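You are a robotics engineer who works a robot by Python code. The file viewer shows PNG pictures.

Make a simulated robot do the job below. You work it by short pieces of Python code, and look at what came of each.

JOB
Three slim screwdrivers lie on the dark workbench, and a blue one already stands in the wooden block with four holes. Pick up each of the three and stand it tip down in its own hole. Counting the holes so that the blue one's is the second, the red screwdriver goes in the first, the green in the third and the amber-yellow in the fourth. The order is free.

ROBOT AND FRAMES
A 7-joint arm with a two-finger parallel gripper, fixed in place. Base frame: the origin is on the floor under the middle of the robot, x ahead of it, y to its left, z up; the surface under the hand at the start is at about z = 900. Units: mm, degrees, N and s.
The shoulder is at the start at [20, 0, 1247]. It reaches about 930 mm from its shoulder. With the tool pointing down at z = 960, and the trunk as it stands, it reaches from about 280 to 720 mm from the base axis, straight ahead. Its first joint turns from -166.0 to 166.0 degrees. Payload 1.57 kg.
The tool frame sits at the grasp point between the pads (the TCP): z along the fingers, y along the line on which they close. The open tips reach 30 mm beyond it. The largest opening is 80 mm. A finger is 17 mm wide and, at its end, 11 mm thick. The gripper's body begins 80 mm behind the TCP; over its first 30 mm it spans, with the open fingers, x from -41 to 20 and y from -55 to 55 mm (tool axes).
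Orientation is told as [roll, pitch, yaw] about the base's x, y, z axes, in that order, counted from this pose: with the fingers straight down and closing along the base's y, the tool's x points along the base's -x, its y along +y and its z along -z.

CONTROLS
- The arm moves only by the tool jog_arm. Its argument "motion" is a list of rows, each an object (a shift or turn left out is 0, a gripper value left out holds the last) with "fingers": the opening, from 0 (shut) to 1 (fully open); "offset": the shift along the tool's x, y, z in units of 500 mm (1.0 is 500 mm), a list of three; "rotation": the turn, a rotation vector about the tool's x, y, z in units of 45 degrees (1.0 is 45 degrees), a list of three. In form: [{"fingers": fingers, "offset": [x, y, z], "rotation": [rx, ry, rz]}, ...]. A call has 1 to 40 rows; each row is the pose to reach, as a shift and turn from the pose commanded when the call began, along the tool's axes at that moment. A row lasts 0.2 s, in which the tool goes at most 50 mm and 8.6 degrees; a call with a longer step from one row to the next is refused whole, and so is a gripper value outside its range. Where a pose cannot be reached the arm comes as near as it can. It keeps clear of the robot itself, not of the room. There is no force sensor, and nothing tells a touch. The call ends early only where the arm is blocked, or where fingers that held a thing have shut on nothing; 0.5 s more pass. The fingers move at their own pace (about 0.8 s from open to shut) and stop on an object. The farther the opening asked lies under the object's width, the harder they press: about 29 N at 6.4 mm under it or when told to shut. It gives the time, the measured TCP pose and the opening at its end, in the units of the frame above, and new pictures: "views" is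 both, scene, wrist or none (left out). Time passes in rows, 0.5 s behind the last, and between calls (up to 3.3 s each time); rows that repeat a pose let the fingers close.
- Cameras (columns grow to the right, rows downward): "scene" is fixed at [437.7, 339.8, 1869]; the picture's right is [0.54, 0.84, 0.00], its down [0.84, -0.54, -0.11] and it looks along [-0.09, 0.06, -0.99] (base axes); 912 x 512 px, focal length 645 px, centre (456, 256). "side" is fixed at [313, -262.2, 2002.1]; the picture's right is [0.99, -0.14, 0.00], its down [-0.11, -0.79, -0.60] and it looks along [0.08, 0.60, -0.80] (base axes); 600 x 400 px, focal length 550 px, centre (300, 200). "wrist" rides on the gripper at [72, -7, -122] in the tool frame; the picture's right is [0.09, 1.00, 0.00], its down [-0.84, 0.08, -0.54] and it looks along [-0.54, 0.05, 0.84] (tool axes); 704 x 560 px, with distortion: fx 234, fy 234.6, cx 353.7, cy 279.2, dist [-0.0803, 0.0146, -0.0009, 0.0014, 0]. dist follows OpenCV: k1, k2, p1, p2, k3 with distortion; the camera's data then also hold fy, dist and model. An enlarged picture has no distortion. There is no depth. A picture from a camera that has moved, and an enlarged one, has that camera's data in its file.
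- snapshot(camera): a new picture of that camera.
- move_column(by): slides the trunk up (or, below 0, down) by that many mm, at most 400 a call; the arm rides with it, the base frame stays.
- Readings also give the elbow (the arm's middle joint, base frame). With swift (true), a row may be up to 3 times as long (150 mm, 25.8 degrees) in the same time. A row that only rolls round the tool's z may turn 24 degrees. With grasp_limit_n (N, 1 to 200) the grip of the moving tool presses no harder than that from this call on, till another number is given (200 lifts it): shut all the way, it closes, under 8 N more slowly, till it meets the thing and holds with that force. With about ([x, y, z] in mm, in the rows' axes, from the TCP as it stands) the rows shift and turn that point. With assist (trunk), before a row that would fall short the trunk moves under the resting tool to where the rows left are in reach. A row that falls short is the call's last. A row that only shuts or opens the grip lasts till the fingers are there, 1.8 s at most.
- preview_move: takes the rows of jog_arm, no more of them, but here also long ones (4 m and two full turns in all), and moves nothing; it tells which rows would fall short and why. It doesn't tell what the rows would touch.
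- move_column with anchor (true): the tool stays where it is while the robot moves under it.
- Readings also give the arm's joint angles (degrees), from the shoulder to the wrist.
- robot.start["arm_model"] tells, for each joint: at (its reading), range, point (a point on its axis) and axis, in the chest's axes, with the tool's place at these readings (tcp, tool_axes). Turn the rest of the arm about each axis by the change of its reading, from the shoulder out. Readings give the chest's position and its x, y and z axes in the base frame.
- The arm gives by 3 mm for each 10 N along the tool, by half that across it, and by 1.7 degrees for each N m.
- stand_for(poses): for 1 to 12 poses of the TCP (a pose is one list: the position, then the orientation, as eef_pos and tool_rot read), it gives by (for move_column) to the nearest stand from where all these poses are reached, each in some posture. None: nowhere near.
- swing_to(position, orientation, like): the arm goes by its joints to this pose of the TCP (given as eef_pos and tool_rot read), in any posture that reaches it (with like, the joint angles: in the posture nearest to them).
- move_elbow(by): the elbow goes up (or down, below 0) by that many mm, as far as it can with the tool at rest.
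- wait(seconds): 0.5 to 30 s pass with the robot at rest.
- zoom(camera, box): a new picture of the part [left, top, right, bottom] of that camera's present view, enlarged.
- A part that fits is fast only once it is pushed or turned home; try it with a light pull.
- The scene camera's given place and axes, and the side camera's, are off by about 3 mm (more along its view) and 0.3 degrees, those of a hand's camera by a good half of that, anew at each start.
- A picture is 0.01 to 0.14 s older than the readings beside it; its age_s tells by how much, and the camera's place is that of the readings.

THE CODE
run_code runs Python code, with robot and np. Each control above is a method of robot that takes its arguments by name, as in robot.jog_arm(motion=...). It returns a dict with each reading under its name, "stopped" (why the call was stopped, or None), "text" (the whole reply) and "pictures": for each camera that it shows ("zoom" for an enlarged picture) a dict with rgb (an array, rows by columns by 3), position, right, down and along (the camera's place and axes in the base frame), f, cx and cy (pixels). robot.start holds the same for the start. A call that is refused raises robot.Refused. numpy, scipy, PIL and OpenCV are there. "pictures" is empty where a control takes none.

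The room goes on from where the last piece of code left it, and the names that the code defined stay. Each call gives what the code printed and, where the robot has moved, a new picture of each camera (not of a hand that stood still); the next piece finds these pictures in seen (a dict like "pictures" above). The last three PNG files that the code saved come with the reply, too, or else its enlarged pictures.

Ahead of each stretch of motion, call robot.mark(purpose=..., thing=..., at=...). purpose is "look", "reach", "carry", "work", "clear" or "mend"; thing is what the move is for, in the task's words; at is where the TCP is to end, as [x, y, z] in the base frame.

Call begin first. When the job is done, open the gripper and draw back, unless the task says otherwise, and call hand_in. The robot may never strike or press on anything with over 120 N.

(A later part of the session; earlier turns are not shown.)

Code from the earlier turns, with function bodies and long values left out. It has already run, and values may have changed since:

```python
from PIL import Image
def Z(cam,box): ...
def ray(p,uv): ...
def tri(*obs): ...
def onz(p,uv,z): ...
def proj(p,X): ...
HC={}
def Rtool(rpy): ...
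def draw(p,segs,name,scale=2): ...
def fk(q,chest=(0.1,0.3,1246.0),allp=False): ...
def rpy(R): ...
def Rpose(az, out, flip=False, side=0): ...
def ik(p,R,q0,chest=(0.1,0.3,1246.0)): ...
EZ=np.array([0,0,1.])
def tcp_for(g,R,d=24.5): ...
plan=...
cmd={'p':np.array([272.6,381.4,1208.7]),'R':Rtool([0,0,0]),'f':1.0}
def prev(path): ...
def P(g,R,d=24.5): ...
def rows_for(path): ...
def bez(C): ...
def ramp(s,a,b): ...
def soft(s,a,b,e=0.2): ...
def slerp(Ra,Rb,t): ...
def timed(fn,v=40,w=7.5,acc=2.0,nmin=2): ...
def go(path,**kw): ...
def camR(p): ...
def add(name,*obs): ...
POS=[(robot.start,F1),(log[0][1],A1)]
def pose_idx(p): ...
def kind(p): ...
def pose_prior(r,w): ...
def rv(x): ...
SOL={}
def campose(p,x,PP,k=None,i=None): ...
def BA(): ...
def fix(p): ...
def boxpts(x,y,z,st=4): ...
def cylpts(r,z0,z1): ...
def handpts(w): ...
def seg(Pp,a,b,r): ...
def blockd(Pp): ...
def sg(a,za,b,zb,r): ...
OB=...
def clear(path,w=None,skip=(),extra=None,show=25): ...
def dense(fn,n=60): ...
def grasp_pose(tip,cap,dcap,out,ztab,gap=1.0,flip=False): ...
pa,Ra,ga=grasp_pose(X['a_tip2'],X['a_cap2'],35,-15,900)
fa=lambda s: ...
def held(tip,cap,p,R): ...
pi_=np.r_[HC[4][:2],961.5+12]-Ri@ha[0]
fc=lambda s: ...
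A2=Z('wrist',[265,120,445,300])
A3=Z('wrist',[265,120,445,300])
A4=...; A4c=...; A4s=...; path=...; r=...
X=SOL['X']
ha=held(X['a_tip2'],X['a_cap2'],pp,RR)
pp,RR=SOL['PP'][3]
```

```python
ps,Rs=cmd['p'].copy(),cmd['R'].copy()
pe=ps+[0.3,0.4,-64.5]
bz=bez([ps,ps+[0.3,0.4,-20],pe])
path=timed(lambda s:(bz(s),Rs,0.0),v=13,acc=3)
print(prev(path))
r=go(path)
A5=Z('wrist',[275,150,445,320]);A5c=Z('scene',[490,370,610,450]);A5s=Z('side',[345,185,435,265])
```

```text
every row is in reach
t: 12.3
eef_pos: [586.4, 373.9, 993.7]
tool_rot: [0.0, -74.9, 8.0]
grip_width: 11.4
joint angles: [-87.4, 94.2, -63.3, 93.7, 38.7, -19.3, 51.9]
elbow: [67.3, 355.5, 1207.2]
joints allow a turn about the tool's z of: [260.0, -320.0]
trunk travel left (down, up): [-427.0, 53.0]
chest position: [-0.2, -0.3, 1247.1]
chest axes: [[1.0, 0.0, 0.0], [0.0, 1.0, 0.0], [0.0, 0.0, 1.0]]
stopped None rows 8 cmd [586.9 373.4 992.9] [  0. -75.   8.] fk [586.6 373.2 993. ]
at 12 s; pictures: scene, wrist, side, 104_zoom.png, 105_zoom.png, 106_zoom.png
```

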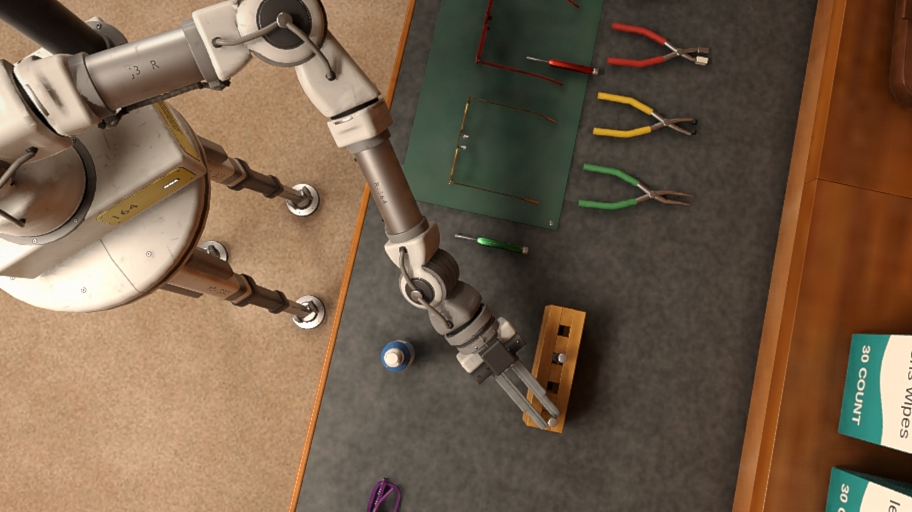

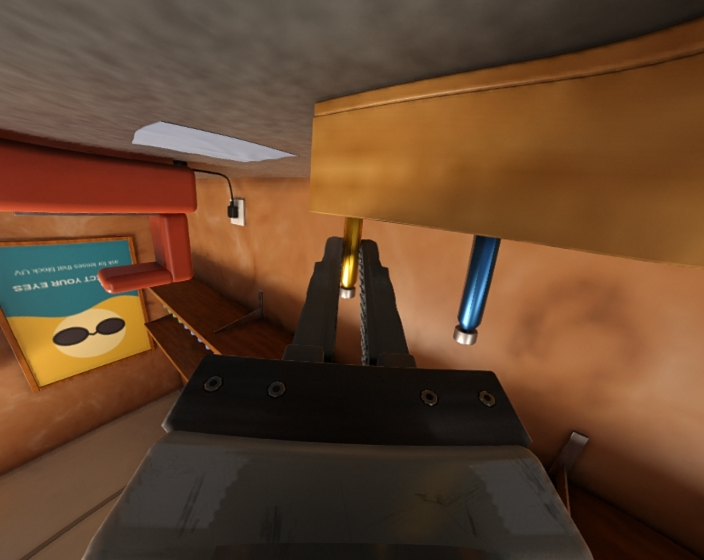

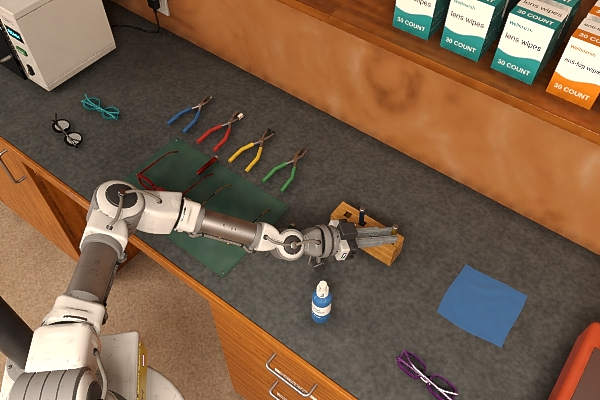

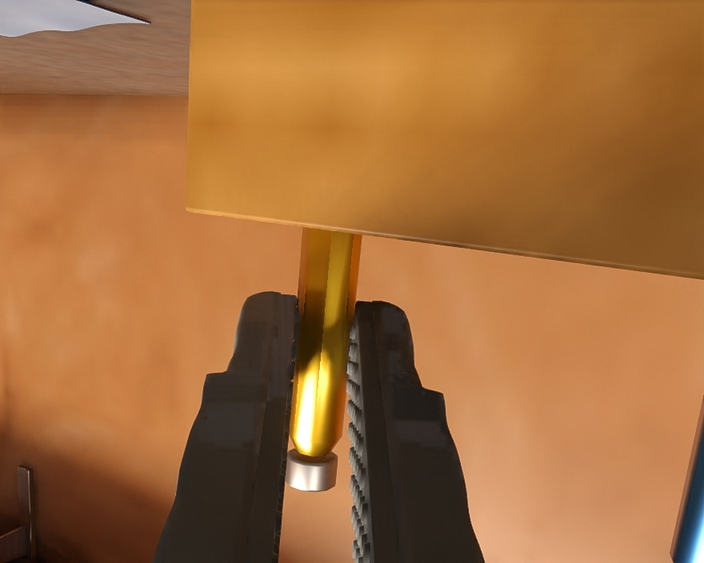

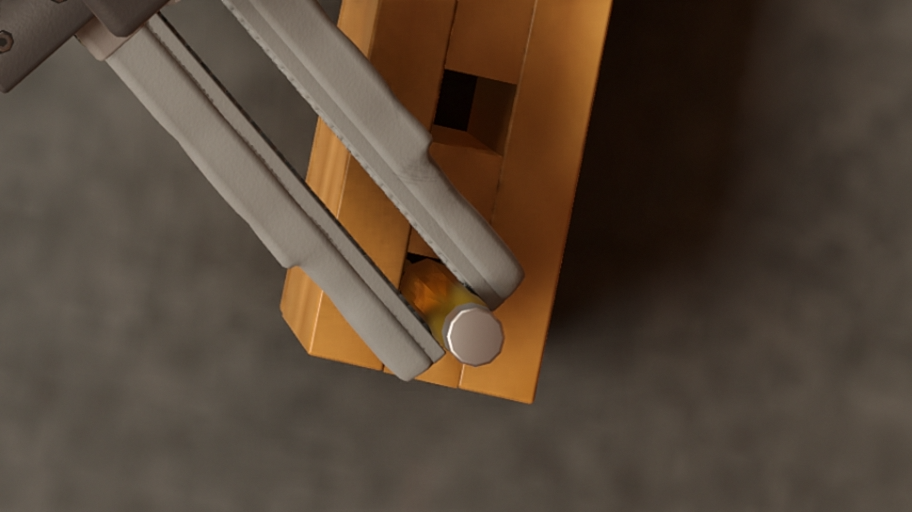

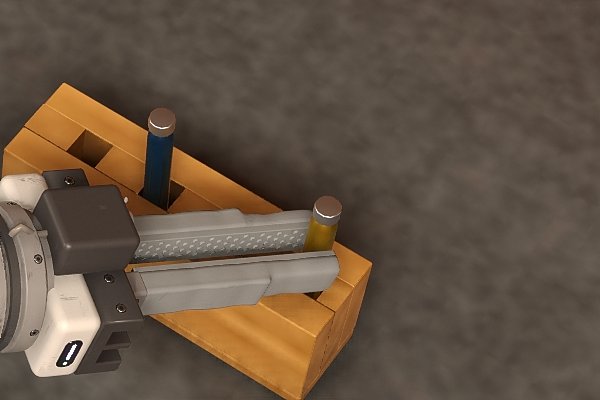

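```python
print('amber top',tri((fix(A5c),(475,337)),(fix(A5s),(327,206))),'blue',onz(fix(A5s),(162,118),1018.3))
pg,Rg,gg=grasp_pose(X['g_tip'],X['g_cap'],33,-18,899.7)
print(pg,rpy(Rg),'green now',proj(fix(seen['scene']),X['g_cap']))
ps,Rs=cmd['p'].copy(),cmd['R'].copy()
OB['amber']=lambda Pp:seg(Pp,np.r_[HC[4][:2],960],np.r_[HC[4][:2],1015],6.5)
pb=ps-35*Rs[:,2]+[0,0,8]
preg=pg-35*Rg[:,2]
bzb=bez([ps,ps-20*Rs[:,2],pb])
fb=lambda s:(bzb(s),Rs,0.38)
bz=bez([pb,pb+[-60,-5,45],preg+[20,-20,70],preg-45*Rg[:,2],preg])
fg=lambda s:(bz(s),Rpose(8+(rpy(Rg)[2]-8)*soft(s,0.1,0.9),75-93*soft(s,0.0,0.95)),0.38)
clear(dense(fb),show=45);clear(dense(fg),show=45)
hg=held(X['g_tip'],X['g_cap'],pg,Rg)
for az in (18,22,26):
    Ri=Rpose(az,72);pi_=np.r_[HC[3][:2],907]-Ri@hg[0]
    clear([(pi_-k*Ri[:,2],Ri) for k in (0,10,20,30,40)],w=22,show=35,skip=('green',))
Ri=Rpose(22,72);pi_=np.r_[HC[3][:2],907]-Ri@hg[0]
Rp=Rpose(45,11,True);g=plan['r_pick'][0];Rr=Rpose(30,99,True);gi=np.r_[HC[1][:2],992]
print(prev([fb(1),fg(.3),fg(.6),fg(1),(pg,Rg),(pg+70*EZ,Rg),(pi_+65*EZ,Ri),(pi_,Ri),(np.array([430,450,1080.]),Rpose(60,30)),(np.array([280,580,1080.]),Rpose(150,0)),P(g-60*Rp[:,2],Rp),P(g,Rp),P(g+80*EZ,Rp),
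      P(np.array([380,560,1090.]),Rpose(40,55,True)),P(gi+75*EZ,Rr),P(gi,Rr)]))
```

```text
amber top (array([ 612.4,  376.6, 1019.2]), [0.2, 0.2]) blue [ 551.19777175  433.44270228 1018.3       ]
[387.22634504 471.80333956 931.85833994] [ 0.        18.        44.9664965] green now [525.51112111 250.29762042]
clearances [((8.2, 0), ('fingers', 'amber')), ((15.4, 0), ('fingers', 'block')), ((26.2, 0), ('cam', 'table')), ((26.3, 0), ('fingers', 'blue')), ((37.1, 46), ('body', 'bottle')), ((43.5, 10), ('wrist', 'bottle')), ((44.5, 0), ('body', 'blue'))]
clearances [((21.9, 9), ('fingers', 'blue')), ((25.7, 59), ('fingers', 'green')), ((25.8, 0), ('fingers', 'amber')), ((32.4, 0), ('fingers', 'block')), ((34.0, 59), ('fingers', 'table')), ((37.6, 0), ('body', 'bottle')), ((43.3, 0), ('cam', 'table'))]
clearances [((3.7, 0), ('fingers', 'blue')), ((12.2, 0), ('fingers', 'amber')), ((15.2, 0), ('fingers', 'block')), ((34.5, 0), ('cam', 'table'))]
clearances [((5.5, 0), ('fingers', 'blue')), ((11.5, 0), ('fingers', 'amber')), ((15.2, 0), ('fingers', 'block')), ((26.8, 4), ('body', 'bottle')), ((32.8, 4), ('wrist', 'bottle')), ((34.5, 0), ('cam', 'table'))]
clearances [((7.5, 0), ('fingers', 'blue')), ((11.1, 0), ('fingers', 'amber')), ((15.2, 0), ('fingers', 'block')), ((16.1, 4), ('body', 'bottle')), ((19.3, 2), ('wrist', 'bottle')), ((22.1, 4), ('cam', 'bottle')), ((34.5, 0), ('cam', 'table'))]
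every row is in reach
at 12 s; pictures: scene, wrist, side
```

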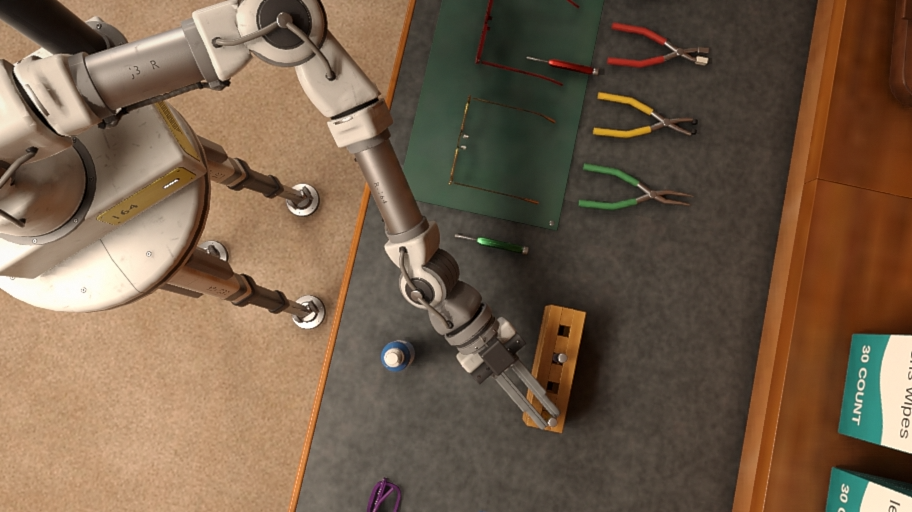

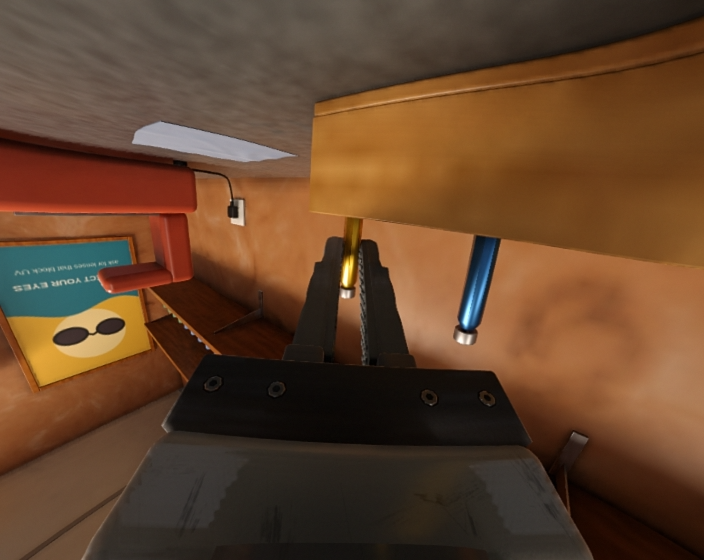

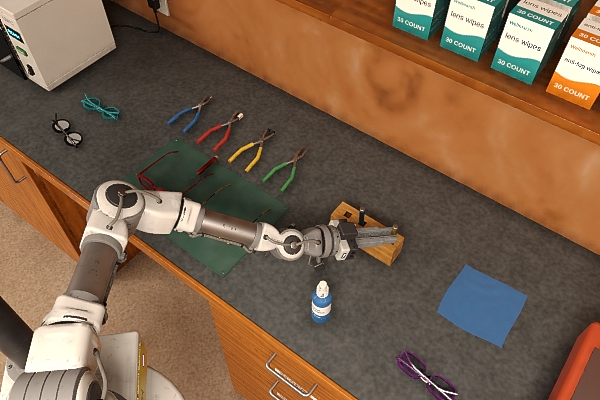

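```python
robot.mark(purpose='clear',thing='amber-yellow screwdriver',at=[float(x) for x in pb])
r=go([(ps,Rs,0.38)]+timed(fb,v=20,acc=1))
path=timed(fg,v=35,w=7.8,acc=2.5)
t=prev(path);print(t)
if 'every row' in t:
    robot.mark(purpose='reach',thing='green screwdriver',at=[float(x) for x in pg])
    r=go(path)
    G2=Z('wrist',[265,110,445,290]);G2s=Z('side',[320,185,430,270])
```

```text
t: 13.8
eef_pos: [552.3, 368.2, 1009.3]
tool_rot: [0.2, -75.0, 7.9]
grip_width: 30.0
joint angles: [-92.7, 91.0, -62.7, 101.6, 36.3, -20.9, 54.0]
elbow: [36.4, 362.1, 1225.2]
joints allow a turn about the tool's z of: [260.0, -160.0]
trunk travel left (down, up): [-427.0, 53.0]
chest position: [0.0, -0.0, 1245.3]
chest axes: [[1.0, 0.0, 0.0], [0.0, 1.0, 0.0001], [0.0, -0.0001, 1.0]]
stopped None rows 4 cmd [ 553.5  368.7 1009.9] [  0. -75.   8.] fk [ 552.1  367.6 1009.5]
every row is in reach
t: 17.6
eef_pos: [393.4, 479.7, 964.9]
tool_rot: [0.0, 18.2, 44.9]
grip_width: 30.0
joint angles: [-49.2, 76.1, 6.5, 40.6, -4.4, 81.6, 8.2]
elbow: [251.3, 274.0, 1299.5]
joints allow a turn about the tool's z of: [180.0, -190.0]
trunk travel left (down, up): [-427.0, 53.0]
chest position: [-0.1, 0.2, 1245.4]
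chest axes: [[1.0, 0.0, 0.0001], [0.0, 1.0, -0.0001], [-0.0001, 0.0001, 1.0]]
stopped None rows 17 cmd [394.9 479.4 965.1] [ 0. 18. 45.] fk [392.9 479.  964.1]
at 18 s; pictures: scene, wrist, side, 113_zoom.png, 114_zoom.png
```

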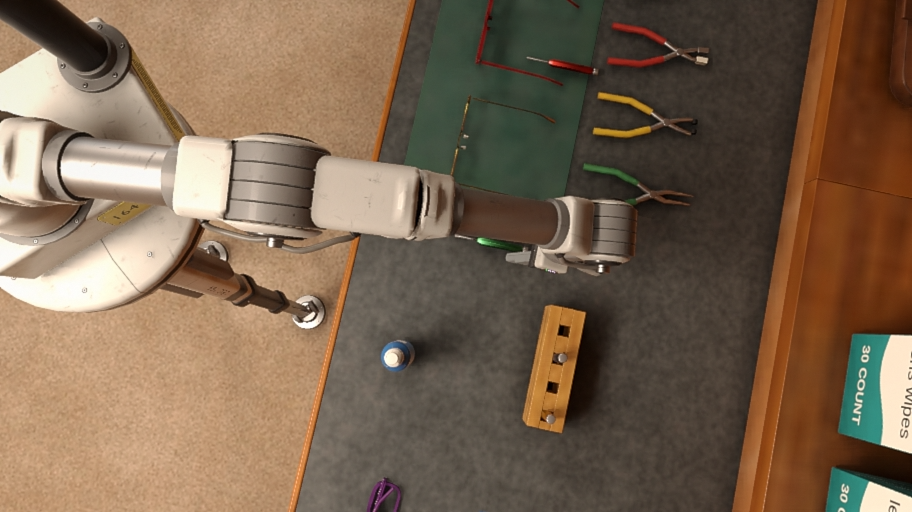

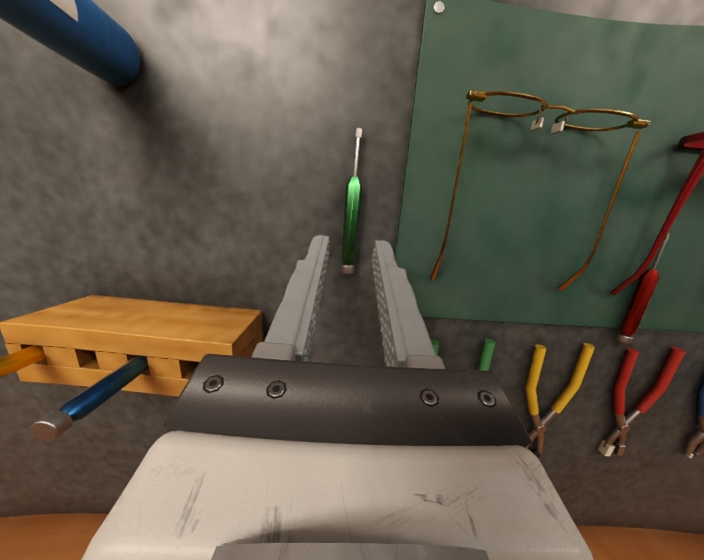

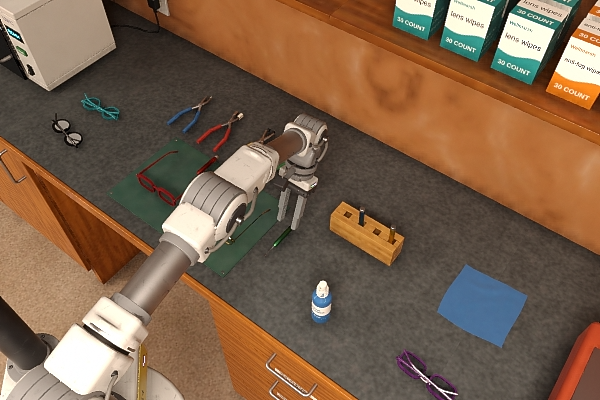

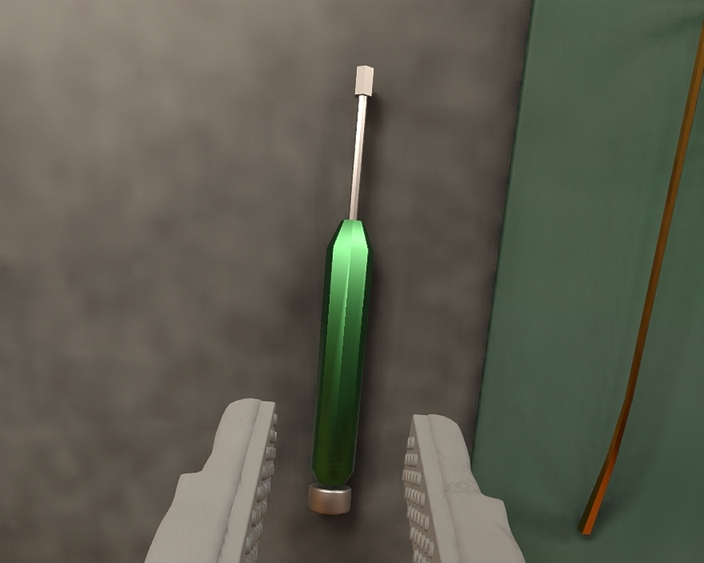

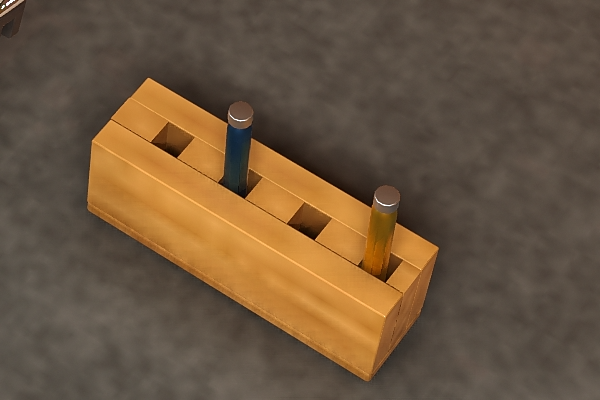

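```python
POS.append((r,G2));add('g_tip',(G2,(365,68)));add('g_neck',(G2,(353,222)));add('g_cap',(G2,(330,499)))
R2=Z('wrist',[585,215,700,355]);G2c=Z('scene',[510,300,610,440])
BA();X=SOL['X']
for h in (1,3,4): HC[h]=np.mean([X[f'h{h}{i}'] for i in range(4)],0)
for n in ('g_tip','g_neck','g_cap'): print(n,X[n].round(1),proj(fix(G2),X[n]).round(0))
print(SOL['PP'][-1][0])
pg,Rg,gg=grasp_pose(X['g_tip'],X['g_cap'],33,-18,899.7)
hg=held(X['g_tip'],X['g_cap'],pg,Rg)
pg=pg+[0.7,0.3,0.2]
azg=rpy(Rg)[2]
Ri=Rpose(23,72);pi_=np.r_[HC[3][:2],961+12]-Ri@hg[0]
bz2=bez([pg,pg+[5,5,110],pi_+[-90,-25,60],pi_+[-5,-5,35],pi_])
fc=lambda s:(bz2(s),Rpose(azg+(23-azg)*soft(s,0.1,0.7),-18+90*soft(s,0.06,0.92)),0)
clear(dense(fc),w=12,extra=hg,show=60,skip=('green',))
print(pg,pi_)
```

```text
rms 0.6 cams [-0.06  0.24  0.61 -0.08 -0.13 -0.06  1.22 -0.89  0.31 -0.04 -0.06  0.02 -0.4   2.18  1.99  0.   -0.16 -0.04 -0.1  -0.04]
g_tip [325.6 410.3 906.2] [365.  68.]
g_neck [350.2 435.  905.7] [353. 222.]
g_cap [402.2 486.9 906.2] [330. 499.]
[393.39807945 479.60723021 964.3854922 ]
clearances [((0.9, 0), ('fingers', 'table')), ((6.4, 0), ('held', 'table')), ((11.5, 59), ('held', 'block')), ((28.9, 47), ('held', 'blue')), ((30.8, 59), ('fingers', 'amber')), ((33.3, 59), ('fingers', 'blue')), ((33.5, 59), ('held', 'amber')), ((35.3, 59), ('cam', 'bottle')), ((52.1, 0), ('fingers', 'gold1')), ((55.1, 0), ('body', 'block'))]
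[387.94046056 472.19777573 932.05833994] [ 561.02474738  394.91058391 1060.11547185]
at 18 s; pictures: 116_zoom.png, 117_zoom.png
```

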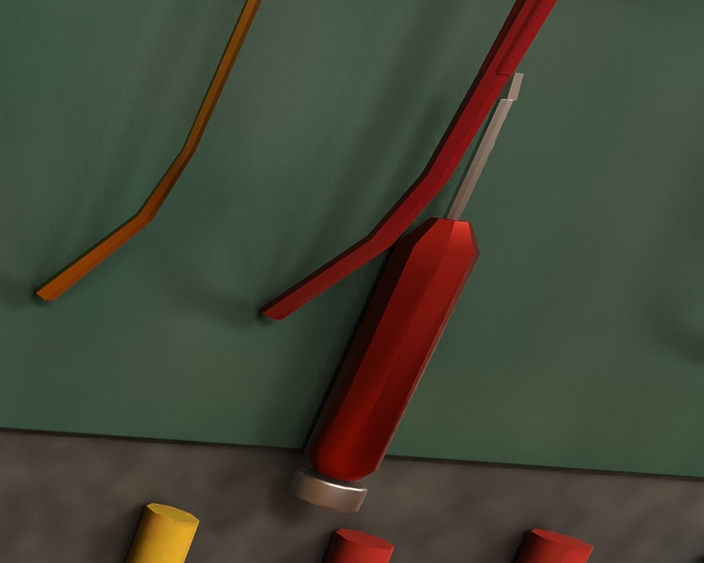

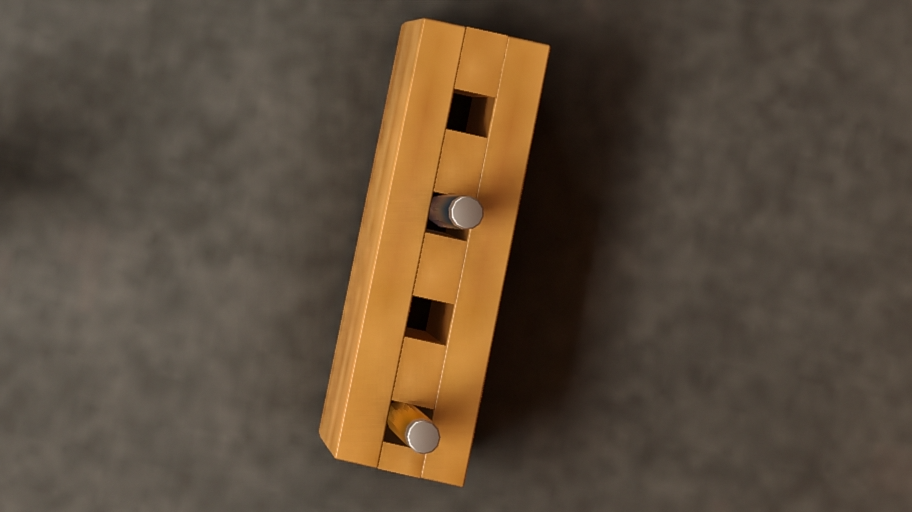

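```python
add('r_tip',(R2,(519,73)));add('r_neck',(R2,(451,221)));add('r_cap',(R2,(329,490)));add('temple_end',(R2,(272,317)));add('temple_j',(R2,(499,73)))
ps,Rs=cmd['p'].copy(),cmd['R'].copy()
path=timed(lambda s:(ps+s*(pg-ps),slerp(Rs,Rg,s),0.38),v=15,acc=1.5)
r=go(path)
r=go([(pg,Rg,0.0)])
G3=Z('wrist',[265,120,445,300]);rG3=r
if 9<r['grip_width']<14:
    path=timed(fc,v=33,w=7.8,acc=3)
    t=prev(path);print(t)
    if 'every row' in t:
        robot.mark(purpose='carry',thing='green screwdriver to the third hole',at=[float(x) for x in pi_-66*EZ])
        r=go(path)
        G4=Z('wrist',[275,70,445,300]);G4c=Z('scene',[495,345,615,425]);G4s=Z('side',[335,178,425,258])
```

```text
t: 18.7
eef_pos: [388.1, 472.2, 932.1]
tool_rot: [-0.2, 18.0, 45.0]
grip_width: 30.0
joint angles: [-49.1, 77.5, 6.4, 43.5, -4.5, 77.2, 8.2]
elbow: [251.0, 274.3, 1290.0]
joints allow a turn about the tool's z of: [180.0, -190.0]
trunk travel left (down, up): [-427.0, 53.0]
chest position: [0.0, 0.1, 1245.4]
chest axes: [[1.0, 0.0, 0.0], [0.0, 1.0, 0.0], [0.0, 0.0, 1.0]]
stopped None rows 4 cmd [387.9 472.2 932.1] [ 0. 18. 45.] fk [387.6 472.6 931.7]
t: 19.5
eef_pos: [389.0, 472.7, 933.0]
tool_rot: [-0.2, 18.0, 45.0]
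grip_width: 10.9
joint angles: [-49.0, 77.4, 6.4, 43.5, -4.5, 77.2, 8.2]
elbow: [251.7, 273.9, 1293.4]
joints allow a turn about the tool's z of: [180.0, -190.0]
trunk travel left (down, up): [-427.0, 53.0]
chest position: [-0.1, -0.0, 1245.4]
chest axes: [[1.0, 0.0, 0.0001], [0.0, 1.0, 0.0001], [-0.0001, -0.0001, 1.0]]
stopped None rows 1 cmd [387.9 472.2 932.1] [ 0. 18. 45.] fk [388.6 472.3 932.8]
every row is in reach
t: 23.6
eef_pos: [559.9, 395.4, 1060.0]
tool_rot: [-0.3, -71.9, 23.1]
grip_width: 10.9
joint angles: [-77.4, 66.5, -46.0, 105.6, 16.2, -39.4, 37.0]
elbow: [118.8, 325.4, 1367.6]
joints allow a turn about the tool's z of: [280.0, -300.0]
trunk travel left (down, up): [-427.0, 53.0]
chest position: [-0.5, 0.0, 1247.4]
chest axes: [[1.0, 0.0, 0.0], [0.0, 1.0, -0.0001], [0.0, 0.0001, 1.0]]
stopped None rows 18 cmd [ 561.   394.9 1060.1] [  0. -72.  23.] fk [ 560.   394.2 1061.4]
at 24 s; pictures: scene, wrist, side, 123_zoom.png, 124_zoom.png, 125_zoom.png
```

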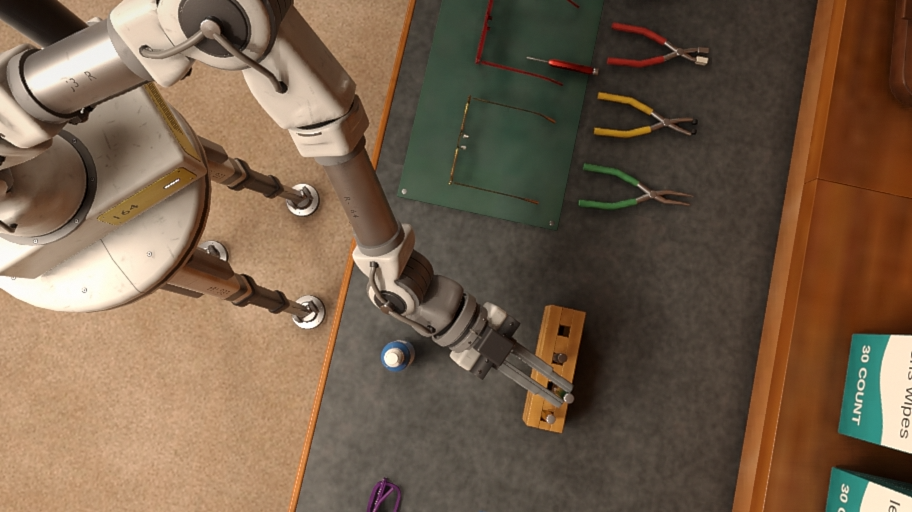

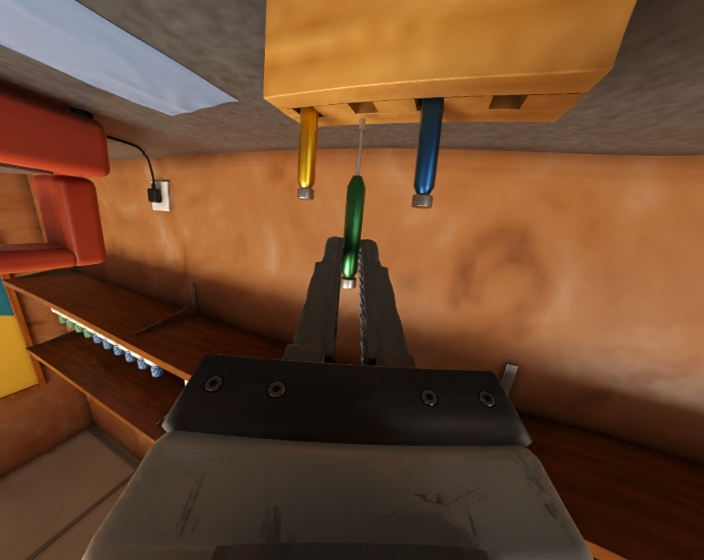

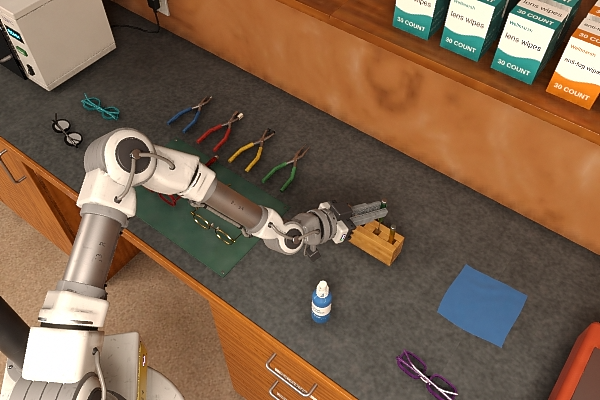

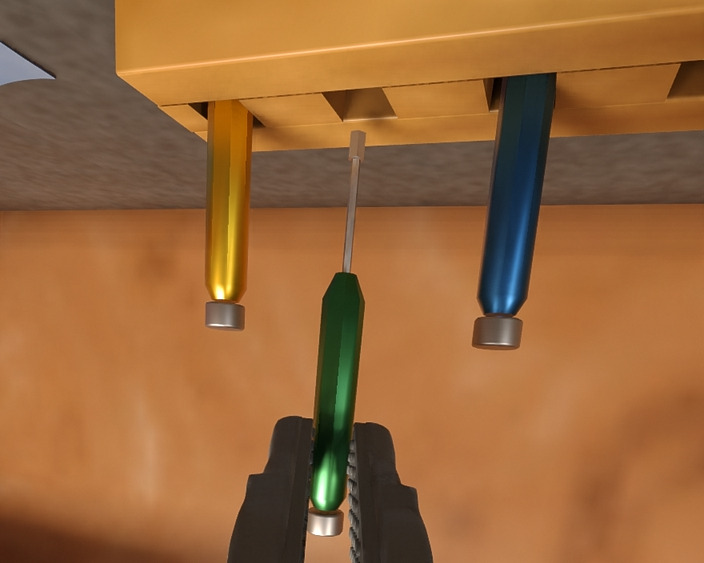

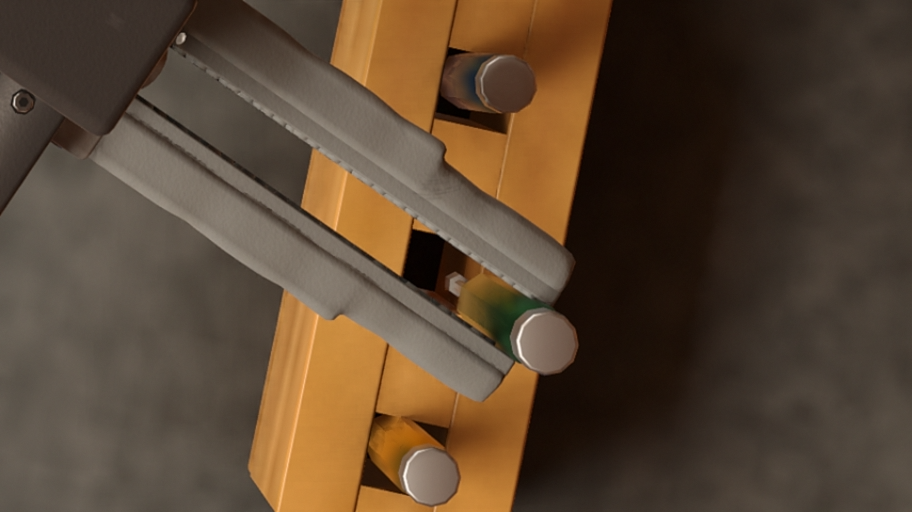

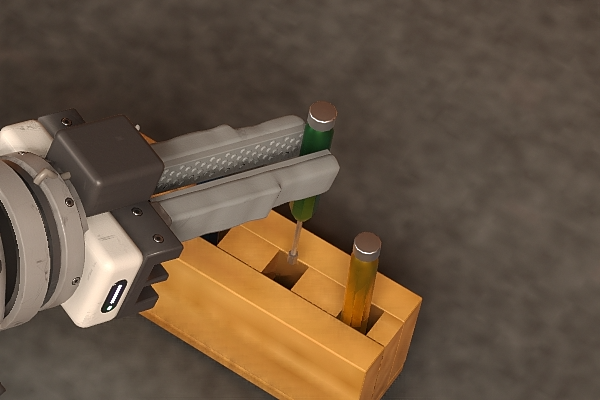

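```python
POS.append((r,G4))
add('g_tip3',(G4,(358,132)),(G4c,(454,282)),(G4s,(291.5,260)))
add('g_top3',(G4c,(546,342)),(G4s,(323,111)))
add('c4',(G4,(116,72)))
for n,uv in {'h30':(382,87),'h31':(397,117),'h32':(342,121),'h33':(322,92)}.items(): add(n,(G4,uv))
BA();X=SOL['X']
for h in (1,3,4): HC[h]=np.mean([X[f'h{h}{i}'] for i in range(4)],0);print(h,HC[h].round(1))
for n in ('g_tip3','g_top3','r_tip','r_neck','r_cap','temple_end','blue'): print(n,X[n].round(1))
d=np.r_[(HC[3]-(X['g_tip3']+X['g_top3'])/2)[:2],0];dz=X['g_top3'][2]-1018.8;print(d,dz)
if np.linalg.norm(d)<3 and np.linalg.norm((X['g_tip3']-X['g_top3'])[:2])<3:
    ps,Rs=cmd['p'].copy(),cmd['R'].copy()
    bz=bez([ps,ps+0.7*d-20*EZ,ps+0.7*d-dz*EZ])
    path=timed(lambda s:(bz(s),Rs,0.0),v=13,acc=3)
    clear(path,w=11,skip=('green',),show=35)
    r=go(path)
    G5=Z('wrist',[265,150,455,340]);G5c=Z('scene',[495,345,615,425]);G5s=Z('side',[335,178,425,258])
```

```text
rms 0.6 cams [ 0.3   0.36  0.66 -0.09 -0.1  -0.08  0.89 -0.94  0.05 -0.02 -0.08  0.03 -0.27  2.19  1.7   0.   -0.16 -0.03 -0.09  0.02]
1 [528.  461.4 961.6]
3 [584.4 404.9 961.6]
4 [612.7 376.5 961.4]
g_tip3 [587.  406.  966.8]
g_top3 [ 587.3  406.2 1078.8]
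r_tip [152.4 653.3 909.1]
r_neck [176.7 678.4 908.3]
r_cap [228.9 729.7 909. ]
temple_end [218.3 677.  905. ]
blue [ 550.7  433.4 1018.7]
[-2.69418102 -1.16960022  0.        ] 59.96850534988539
clearances [((11.9, 7), ('fingers', 'blue')), ((17.0, 7), ('fingers', 'amber')), ((21.3, 7), ('fingers', 'block')), ((32.7, 2), ('cam', 'bottle')), ((32.8, 7), ('wrist', 'bottle'))]
t: 25.3
eef_pos: [557.8, 392.6, 1000.2]
tool_rot: [-0.2, -71.8, 22.9]
grip_width: 10.9
joint angles: [-76.6, 74.9, -44.0, 102.0, 21.1, -42.4, 37.9]
elbow: [124.6, 338.0, 1318.9]
joints allow a turn about the tool's z of: [270.0, -290.0]
trunk travel left (down, up): [-427.0, 53.0]
chest position: [-0.6, -0.2, 1247.7]
chest axes: [[1.0, 0.0, 0.0001], [0.0, 1.0, 0.0001], [-0.0001, -0.0001, 1.0]]
stopped None rows 8 cmd [ 559.1  394.1 1000.1] [  0. -72.  23.] fk [ 557.7  393.8 1002.5]
at 25 s; pictures: scene, wrist, side, 128_zoom.png, 129_zoom.png, 130_zoom.png
```

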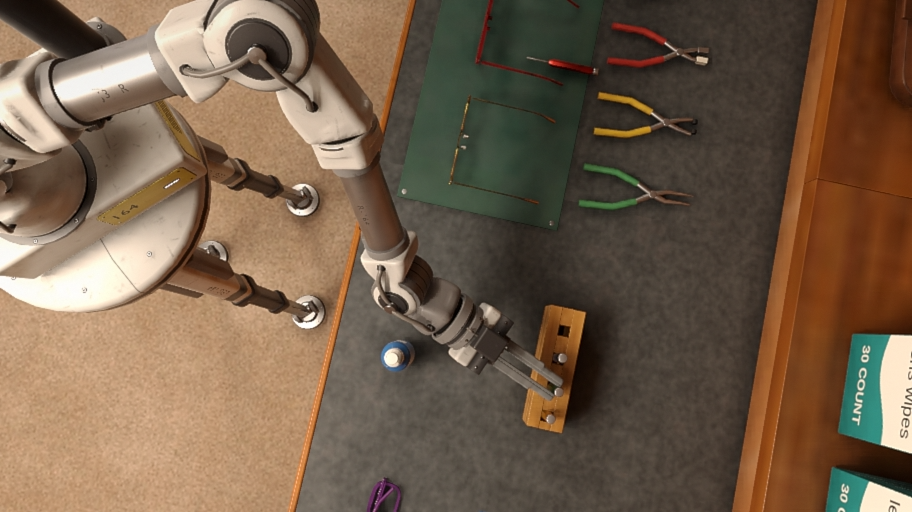

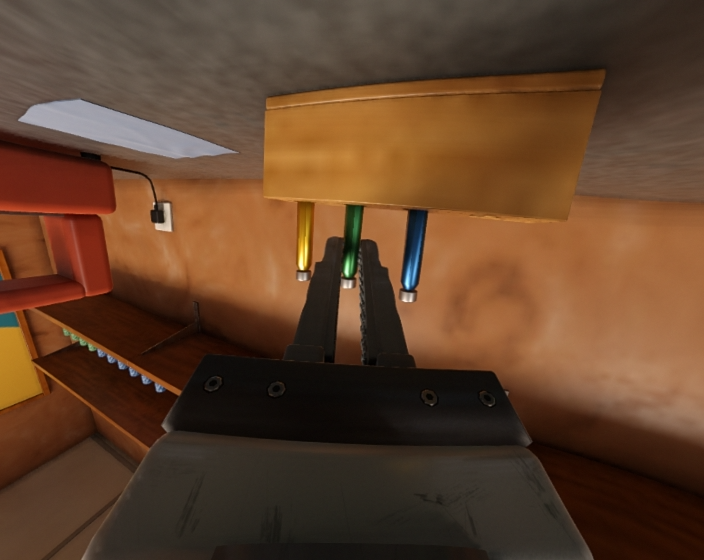

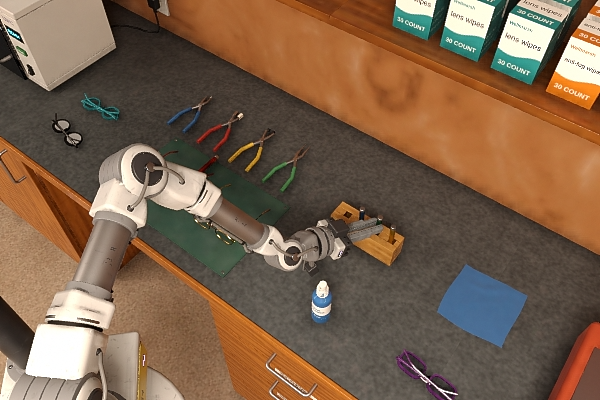

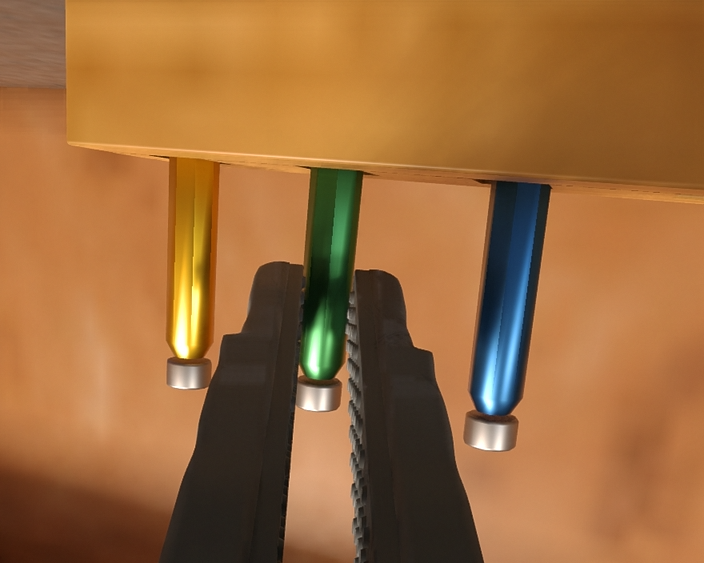

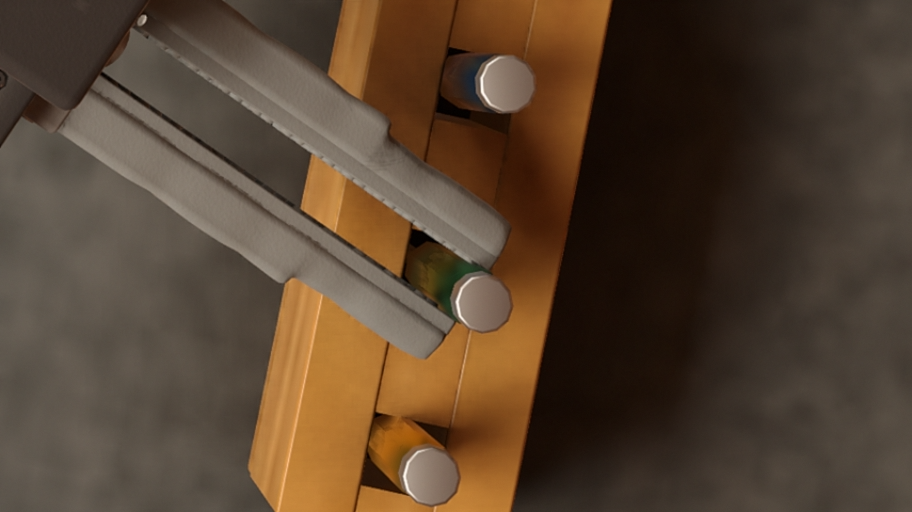

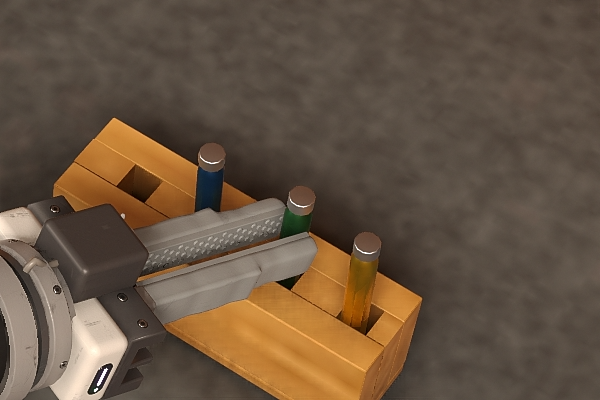

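```python
print('green top',tri((fix(G5c),(483,303)),(fix(G5s),(302,196))))
pp,RR=SOL['PP'][-1]
a,b=RR.T@(X['g_tip3']-pp),RR.T@(X['g_top3']-pp);print('green in hand',a,b,'plan',hg[0],hg[-1],'z at x=0',a[2]+(b[2]-a[2])*a[0]/(a[0]-b[0]))
pp,RR=SOL['PP'][3]
a,b=RR.T@(X['a_tip3']-pp),RR.T@(X['a_top3']-pp);print('amber in hand',a,b,'z at x=0',a[2]+(b[2]-a[2])*a[0]/(a[0]-b[0]))
Image.fromarray(np.hstack([A3['rgb'][:,150:550],G3['rgb'][:,150:550]])).save('a.png')
R3c=Z('scene',[500,25,640,105]);Image.fromarray(R3c['rgb']).save('b.png')
pp,RR=pose_prior(rG3,G3);o,Rc=campose(G3,SOL['x'],[(pp,RR)],'wrist',0);q=dict(G3);q.update(position=o,right=Rc[:,0],down=Rc[:,1],along=Rc[:,2])
print('pred in G3',[ (proj(q,X[n])+[250,0]).round(0) for n in ('g_tip','g_neck','g_cap')])
```

```text
green top (array([ 585.1,  404.7, 1019.4]), [0.2, 0.2])
green in hand [79.78095716 -0.07741178 56.82558441] [-26.74333766  -0.22245065  22.39268589] plan [74.93032084  0.         51.29977392] [-31.15156808   0.          16.90425702] z at x=0 31.03719870681578
amber in hand [75.43266976  0.0240254  47.48417629] [-32.92712181   0.25964344  18.50200932] z at x=0 27.308775451154307
pred in G3 [array([627.,  21.]), array([612., 205.]), array([583., 529.])]
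at 25 s; pictures: a.png, b.png
```

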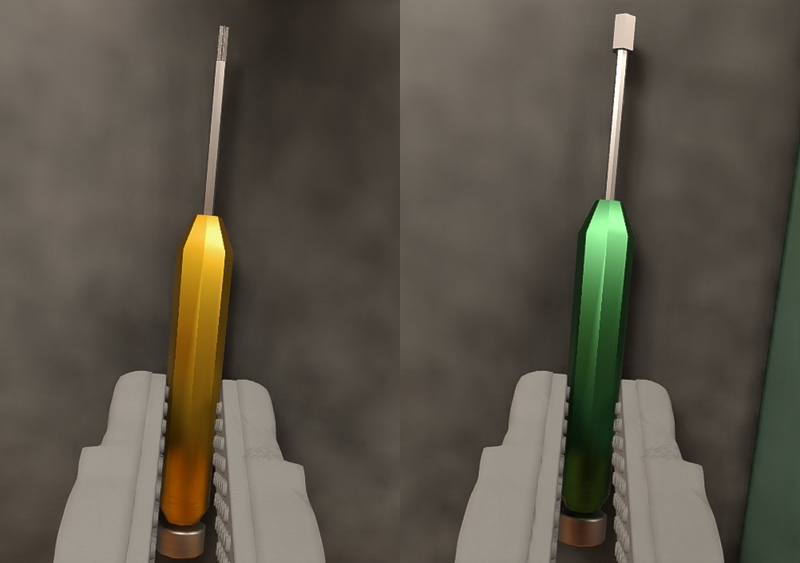

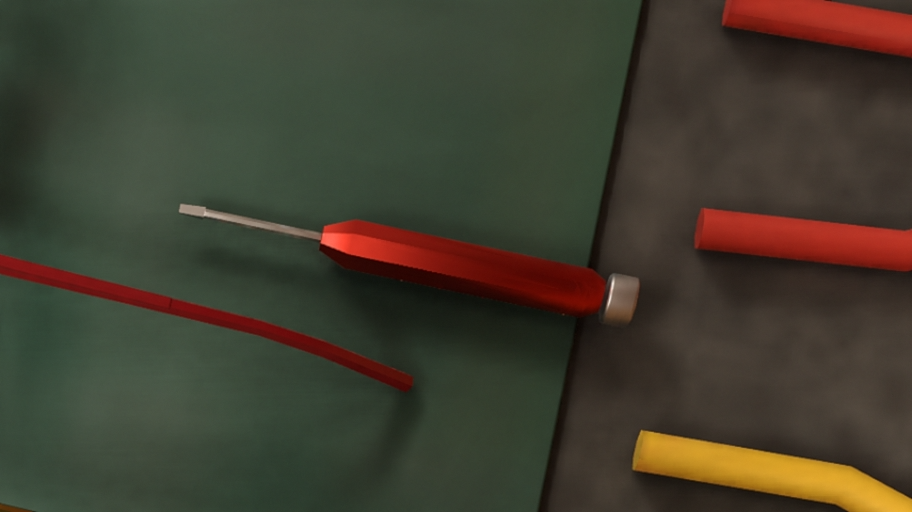

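```python
OB['green']=lambda Pp:seg(Pp,np.r_[HC[3][:2],960],np.r_[HC[3][:2],1015],6.5)
OB['amber']=lambda Pp:seg(Pp,np.r_[HC[4][:2],960],onz(fix(G5c),(430,477),1018.7)-4*EZ,6.5)
OUT=11.3
pr,Rr,gr=grasp_pose(X['r_tip'],X['r_cap'],31,OUT,902.9,gap=0.2,flip=True)
azr=np.degrees(np.arctan2(*(X['r_cap']-X['r_tip'])[1::-1]))
print(pr,azr,gr,'wrist dist',np.linalg.norm(pr-225*Rr[:,2]-[20,0,1246]))
ps,Rs=cmd['p'].copy(),cmd['R'].copy()
pb=ps-22*Rs[:,2]+[0,0,22]
bzb=bez([ps,ps-15*Rs[:,2]+[0,0,5],pb]);fb=lambda s:(bzb(s),Rs,0.28)
prer=pr-40*Rr[:,2]
bz=bez([pb,pb+[-25,-10,70],np.array([400,430,1100]),prer-110*Rr[:,2],prer-60*Rr[:,2],prer])
fr=lambda s:(bz(s),Rpose(23+(azr-23)*soft(s,0.08,0.85,.12),72+(OUT-72)*soft(s,0.03,0.8,.12))@rv([0,0,-180*soft(s,0.08,0.88,.12)]),0.28+0.05*ramp(s,0.3,0.31))
clear(dense(fb),show=35);clear(dense(fr,100),show=50)
print('max wrist dist',max(np.linalg.norm(p-225*R[:,2]-[20,0,1246]) for p,R,_ in dense(fr)))
clear([(pr-k*Rr[:,2],Rr) for k in (0,10,20,30,40)],w=26.5,show=35)
hr=held(X['r_tip'],X['r_cap'],pr,Rr)
TILT=4.5;AZI=27
Ri=Rpose(AZI,90+OUT-TILT,True);axis=Ri@(hr[-1]-hr[0]);axis/=np.linalg.norm(axis)
pi_=HC[1]+14*axis-Ri@hr[0];pe=pi_-66*axis
bz2=bez([pr,pr-130*Rr[:,2],np.array([330,560,1080]),pi_+[-25,10,40],pi_])
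fc=lambda s:(bz2(s),Rpose(azr+(AZI-azr)*soft(s,0.15,0.8),OUT+(90-TILT)*soft(s,0.12,0.95),True),0)
clear(dense(fc,100),w=12,extra=hr,show=60);clear([(pe,Ri)],w=26,show=60)
print('wrist at end',pe-225*Ri[:,2])
path=timed(fr,v=40,w=8,acc=2.5);print(len(path))
print(prev([fb(1)]+dense(fr,12)[1:]+[(pr,Rr)]+dense(fc,10)[1:]+[(pe,Ri)]))
```

```text
[205.84887248 706.68383319 934.18398198] 44.99826412284887 [209.40923756 710.24398254 908.98644845] wrist dist 698.9641017961485
clearances [((4.6, 0), ('fingers', 'green')), ((6.5, 0), ('fingers', 'blue')), ((9.3, 0), ('fingers', 'amber')), ((21.3, 0), ('fingers', 'block')), ((32.0, 14), ('wrist', 'bottle')), ((32.7, 0), ('cam', 'bottle')), ((34.5, 51), ('body', 'bottle'))]
clearances [((10.9, 0), ('fingers', 'blue')), ((16.7, 0), ('fingers', 'green')), ((26.8, 0), ('fingers', 'amber')), ((32.7, 0), ('cam', 'bottle')), ((32.8, 99), ('fingers', 'redt2')), ((35.0, 0), ('body', 'bottle')), ((39.1, 0), ('wrist', 'bottle')), ((41.8, 99), ('fingers', 'redt1')), ((42.3, 99), ('fingers', 'table'))]
max wrist dist 688.3284849881508
clearances [((3.1, 0), ('fingers', 'table')), ((7.7, 0), ('fingers', 'redt2')), ((28.1, 0), ('fingers', 'ply')), ((30.8, 0), ('fingers', 'plr'))]
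clearances [((3.1, 0), ('fingers', 'table')), ((9.0, 0), ('held', 'table')), ((12.7, 1), ('fingers', 'redt2')), ((14.1, 99), ('held', 'block')), ((22.5, 0), ('held', 'plr')), ((25.5, 5), ('held', 'redt1')), ((27.1, 0), ('held', 'redt2')), ((28.9, 99), ('held', 'blue')), ((30.4, 99), ('fingers', 'blue')), ((30.5, 0), ('held', 'ply')), ((30.9, 0), ('fingers', 'ply')), ((31.4, 0), ('fingers', 'plr')), ((39.5, 0), ('fingers', 'redt1')), ((50.5, 10), ('held', 'redf'))]
clearances [((5.7, 0), ('fingers', 'blue')), ((13.8, 0), ('fingers', 'block')), ((19.3, 0), ('wrist', 'table')), ((28.4, 0), ('box', 'table')), ((48.2, 0), ('fingers', 'green')), ((52.4, 0), ('body', 'table'))]
wrist at end [308.19274008 349.40922393 960.42054987]
31
every row is in reach
at 25 s; pictures: scene, wrist, side
```

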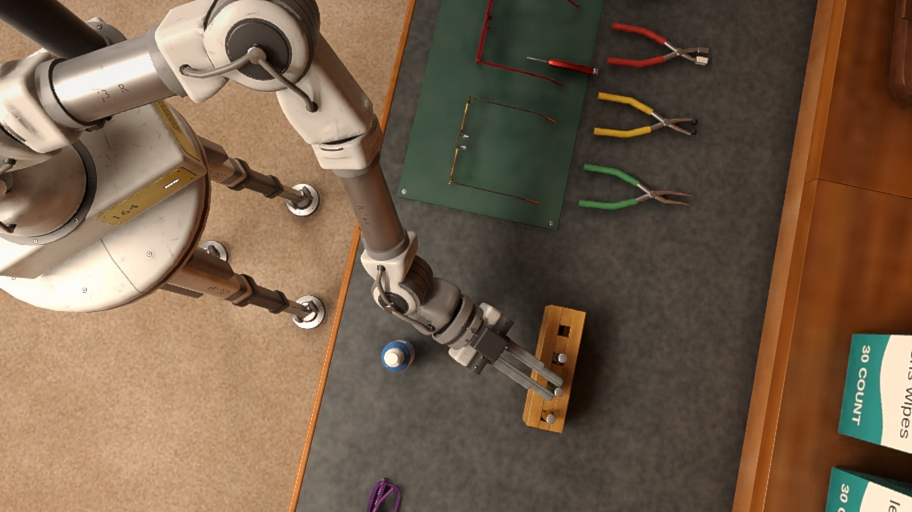

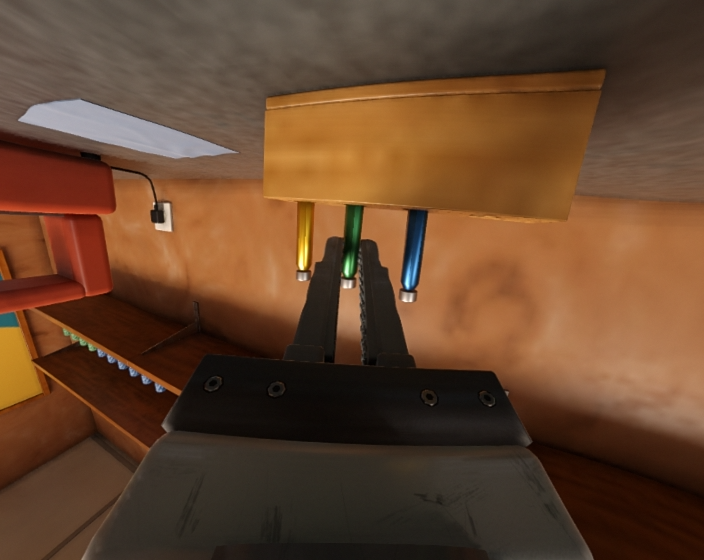

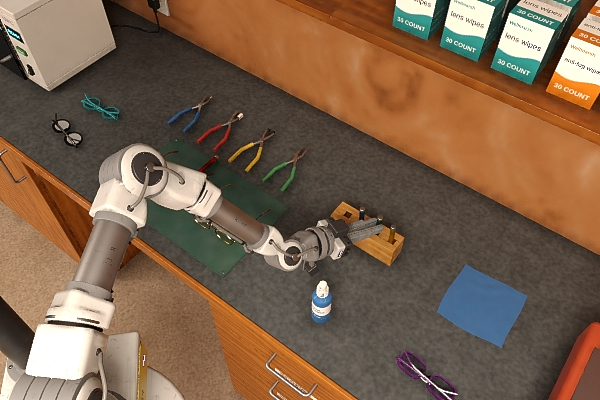

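```python
robot.mark(purpose='clear',thing='green screwdriver',at=[float(x) for x in pb])
r=go([(ps,Rs,0.28)]+timed(fb,v=18,acc=1))
t=prev(path);print(t)
if 'every row' in t:
    robot.mark(purpose='reach',thing='red screwdriver',at=[float(x) for x in pr])
    r=go(path)
    R4=Z('wrist',[265,170,445,350]);R4s=Z('side',[320,185,430,270])
```

```text
t: 27.0
eef_pos: [539.3, 385.7, 1030.9]
tool_rot: [-0.4, -72.2, 23.7]
grip_width: 22.5
joint angles: [-78.8, 69.8, -44.5, 108.4, 19.0, -44.1, 37.8]
elbow: [110.8, 335.3, 1349.1]
joints allow a turn about the tool's z of: [270.0, -300.0]
trunk travel left (down, up): [-427.0, 53.0]
chest position: [-0.5, -0.1, 1247.7]
chest axes: [[1.0, 0.0, 0.0], [0.0, 1.0, 0.0], [0.0, 0.0, 1.0]]
stopped None rows 5 cmd [ 539.9  385.9 1028.9] [  0. -72.  23.] fk [ 538.5  385.4 1030.5]
every row is in reach
t: 33.7
eef_pos: [200.6, 701.4, 973.5]
tool_rot: [-0.2, 11.2, -134.9]
grip_width: 26.7
joint angles: [-68.3, 79.9, 32.7, 35.1, -42.7, 62.3, -134.2]
elbow: [136.3, 341.7, 1276.5]
joints allow a turn about the tool's z of: [320.0, -40.0]
trunk travel left (down, up): [-427.0, 53.0]
chest position: [-0.1, 0.2, 1245.5]
chest axes: [[1.0, 0.0, 0.0], [0.0, 1.0, 0.0], [0.0, 0.0, 1.0]]
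stopped None rows 31 cmd [200.3 701.1 973.4] [  -0.    11.3 -135. ] fk [199.5 701.6 973. ]
at 34 s; pictures: scene, wrist, side, 138_zoom.png, 139_zoom.png
```

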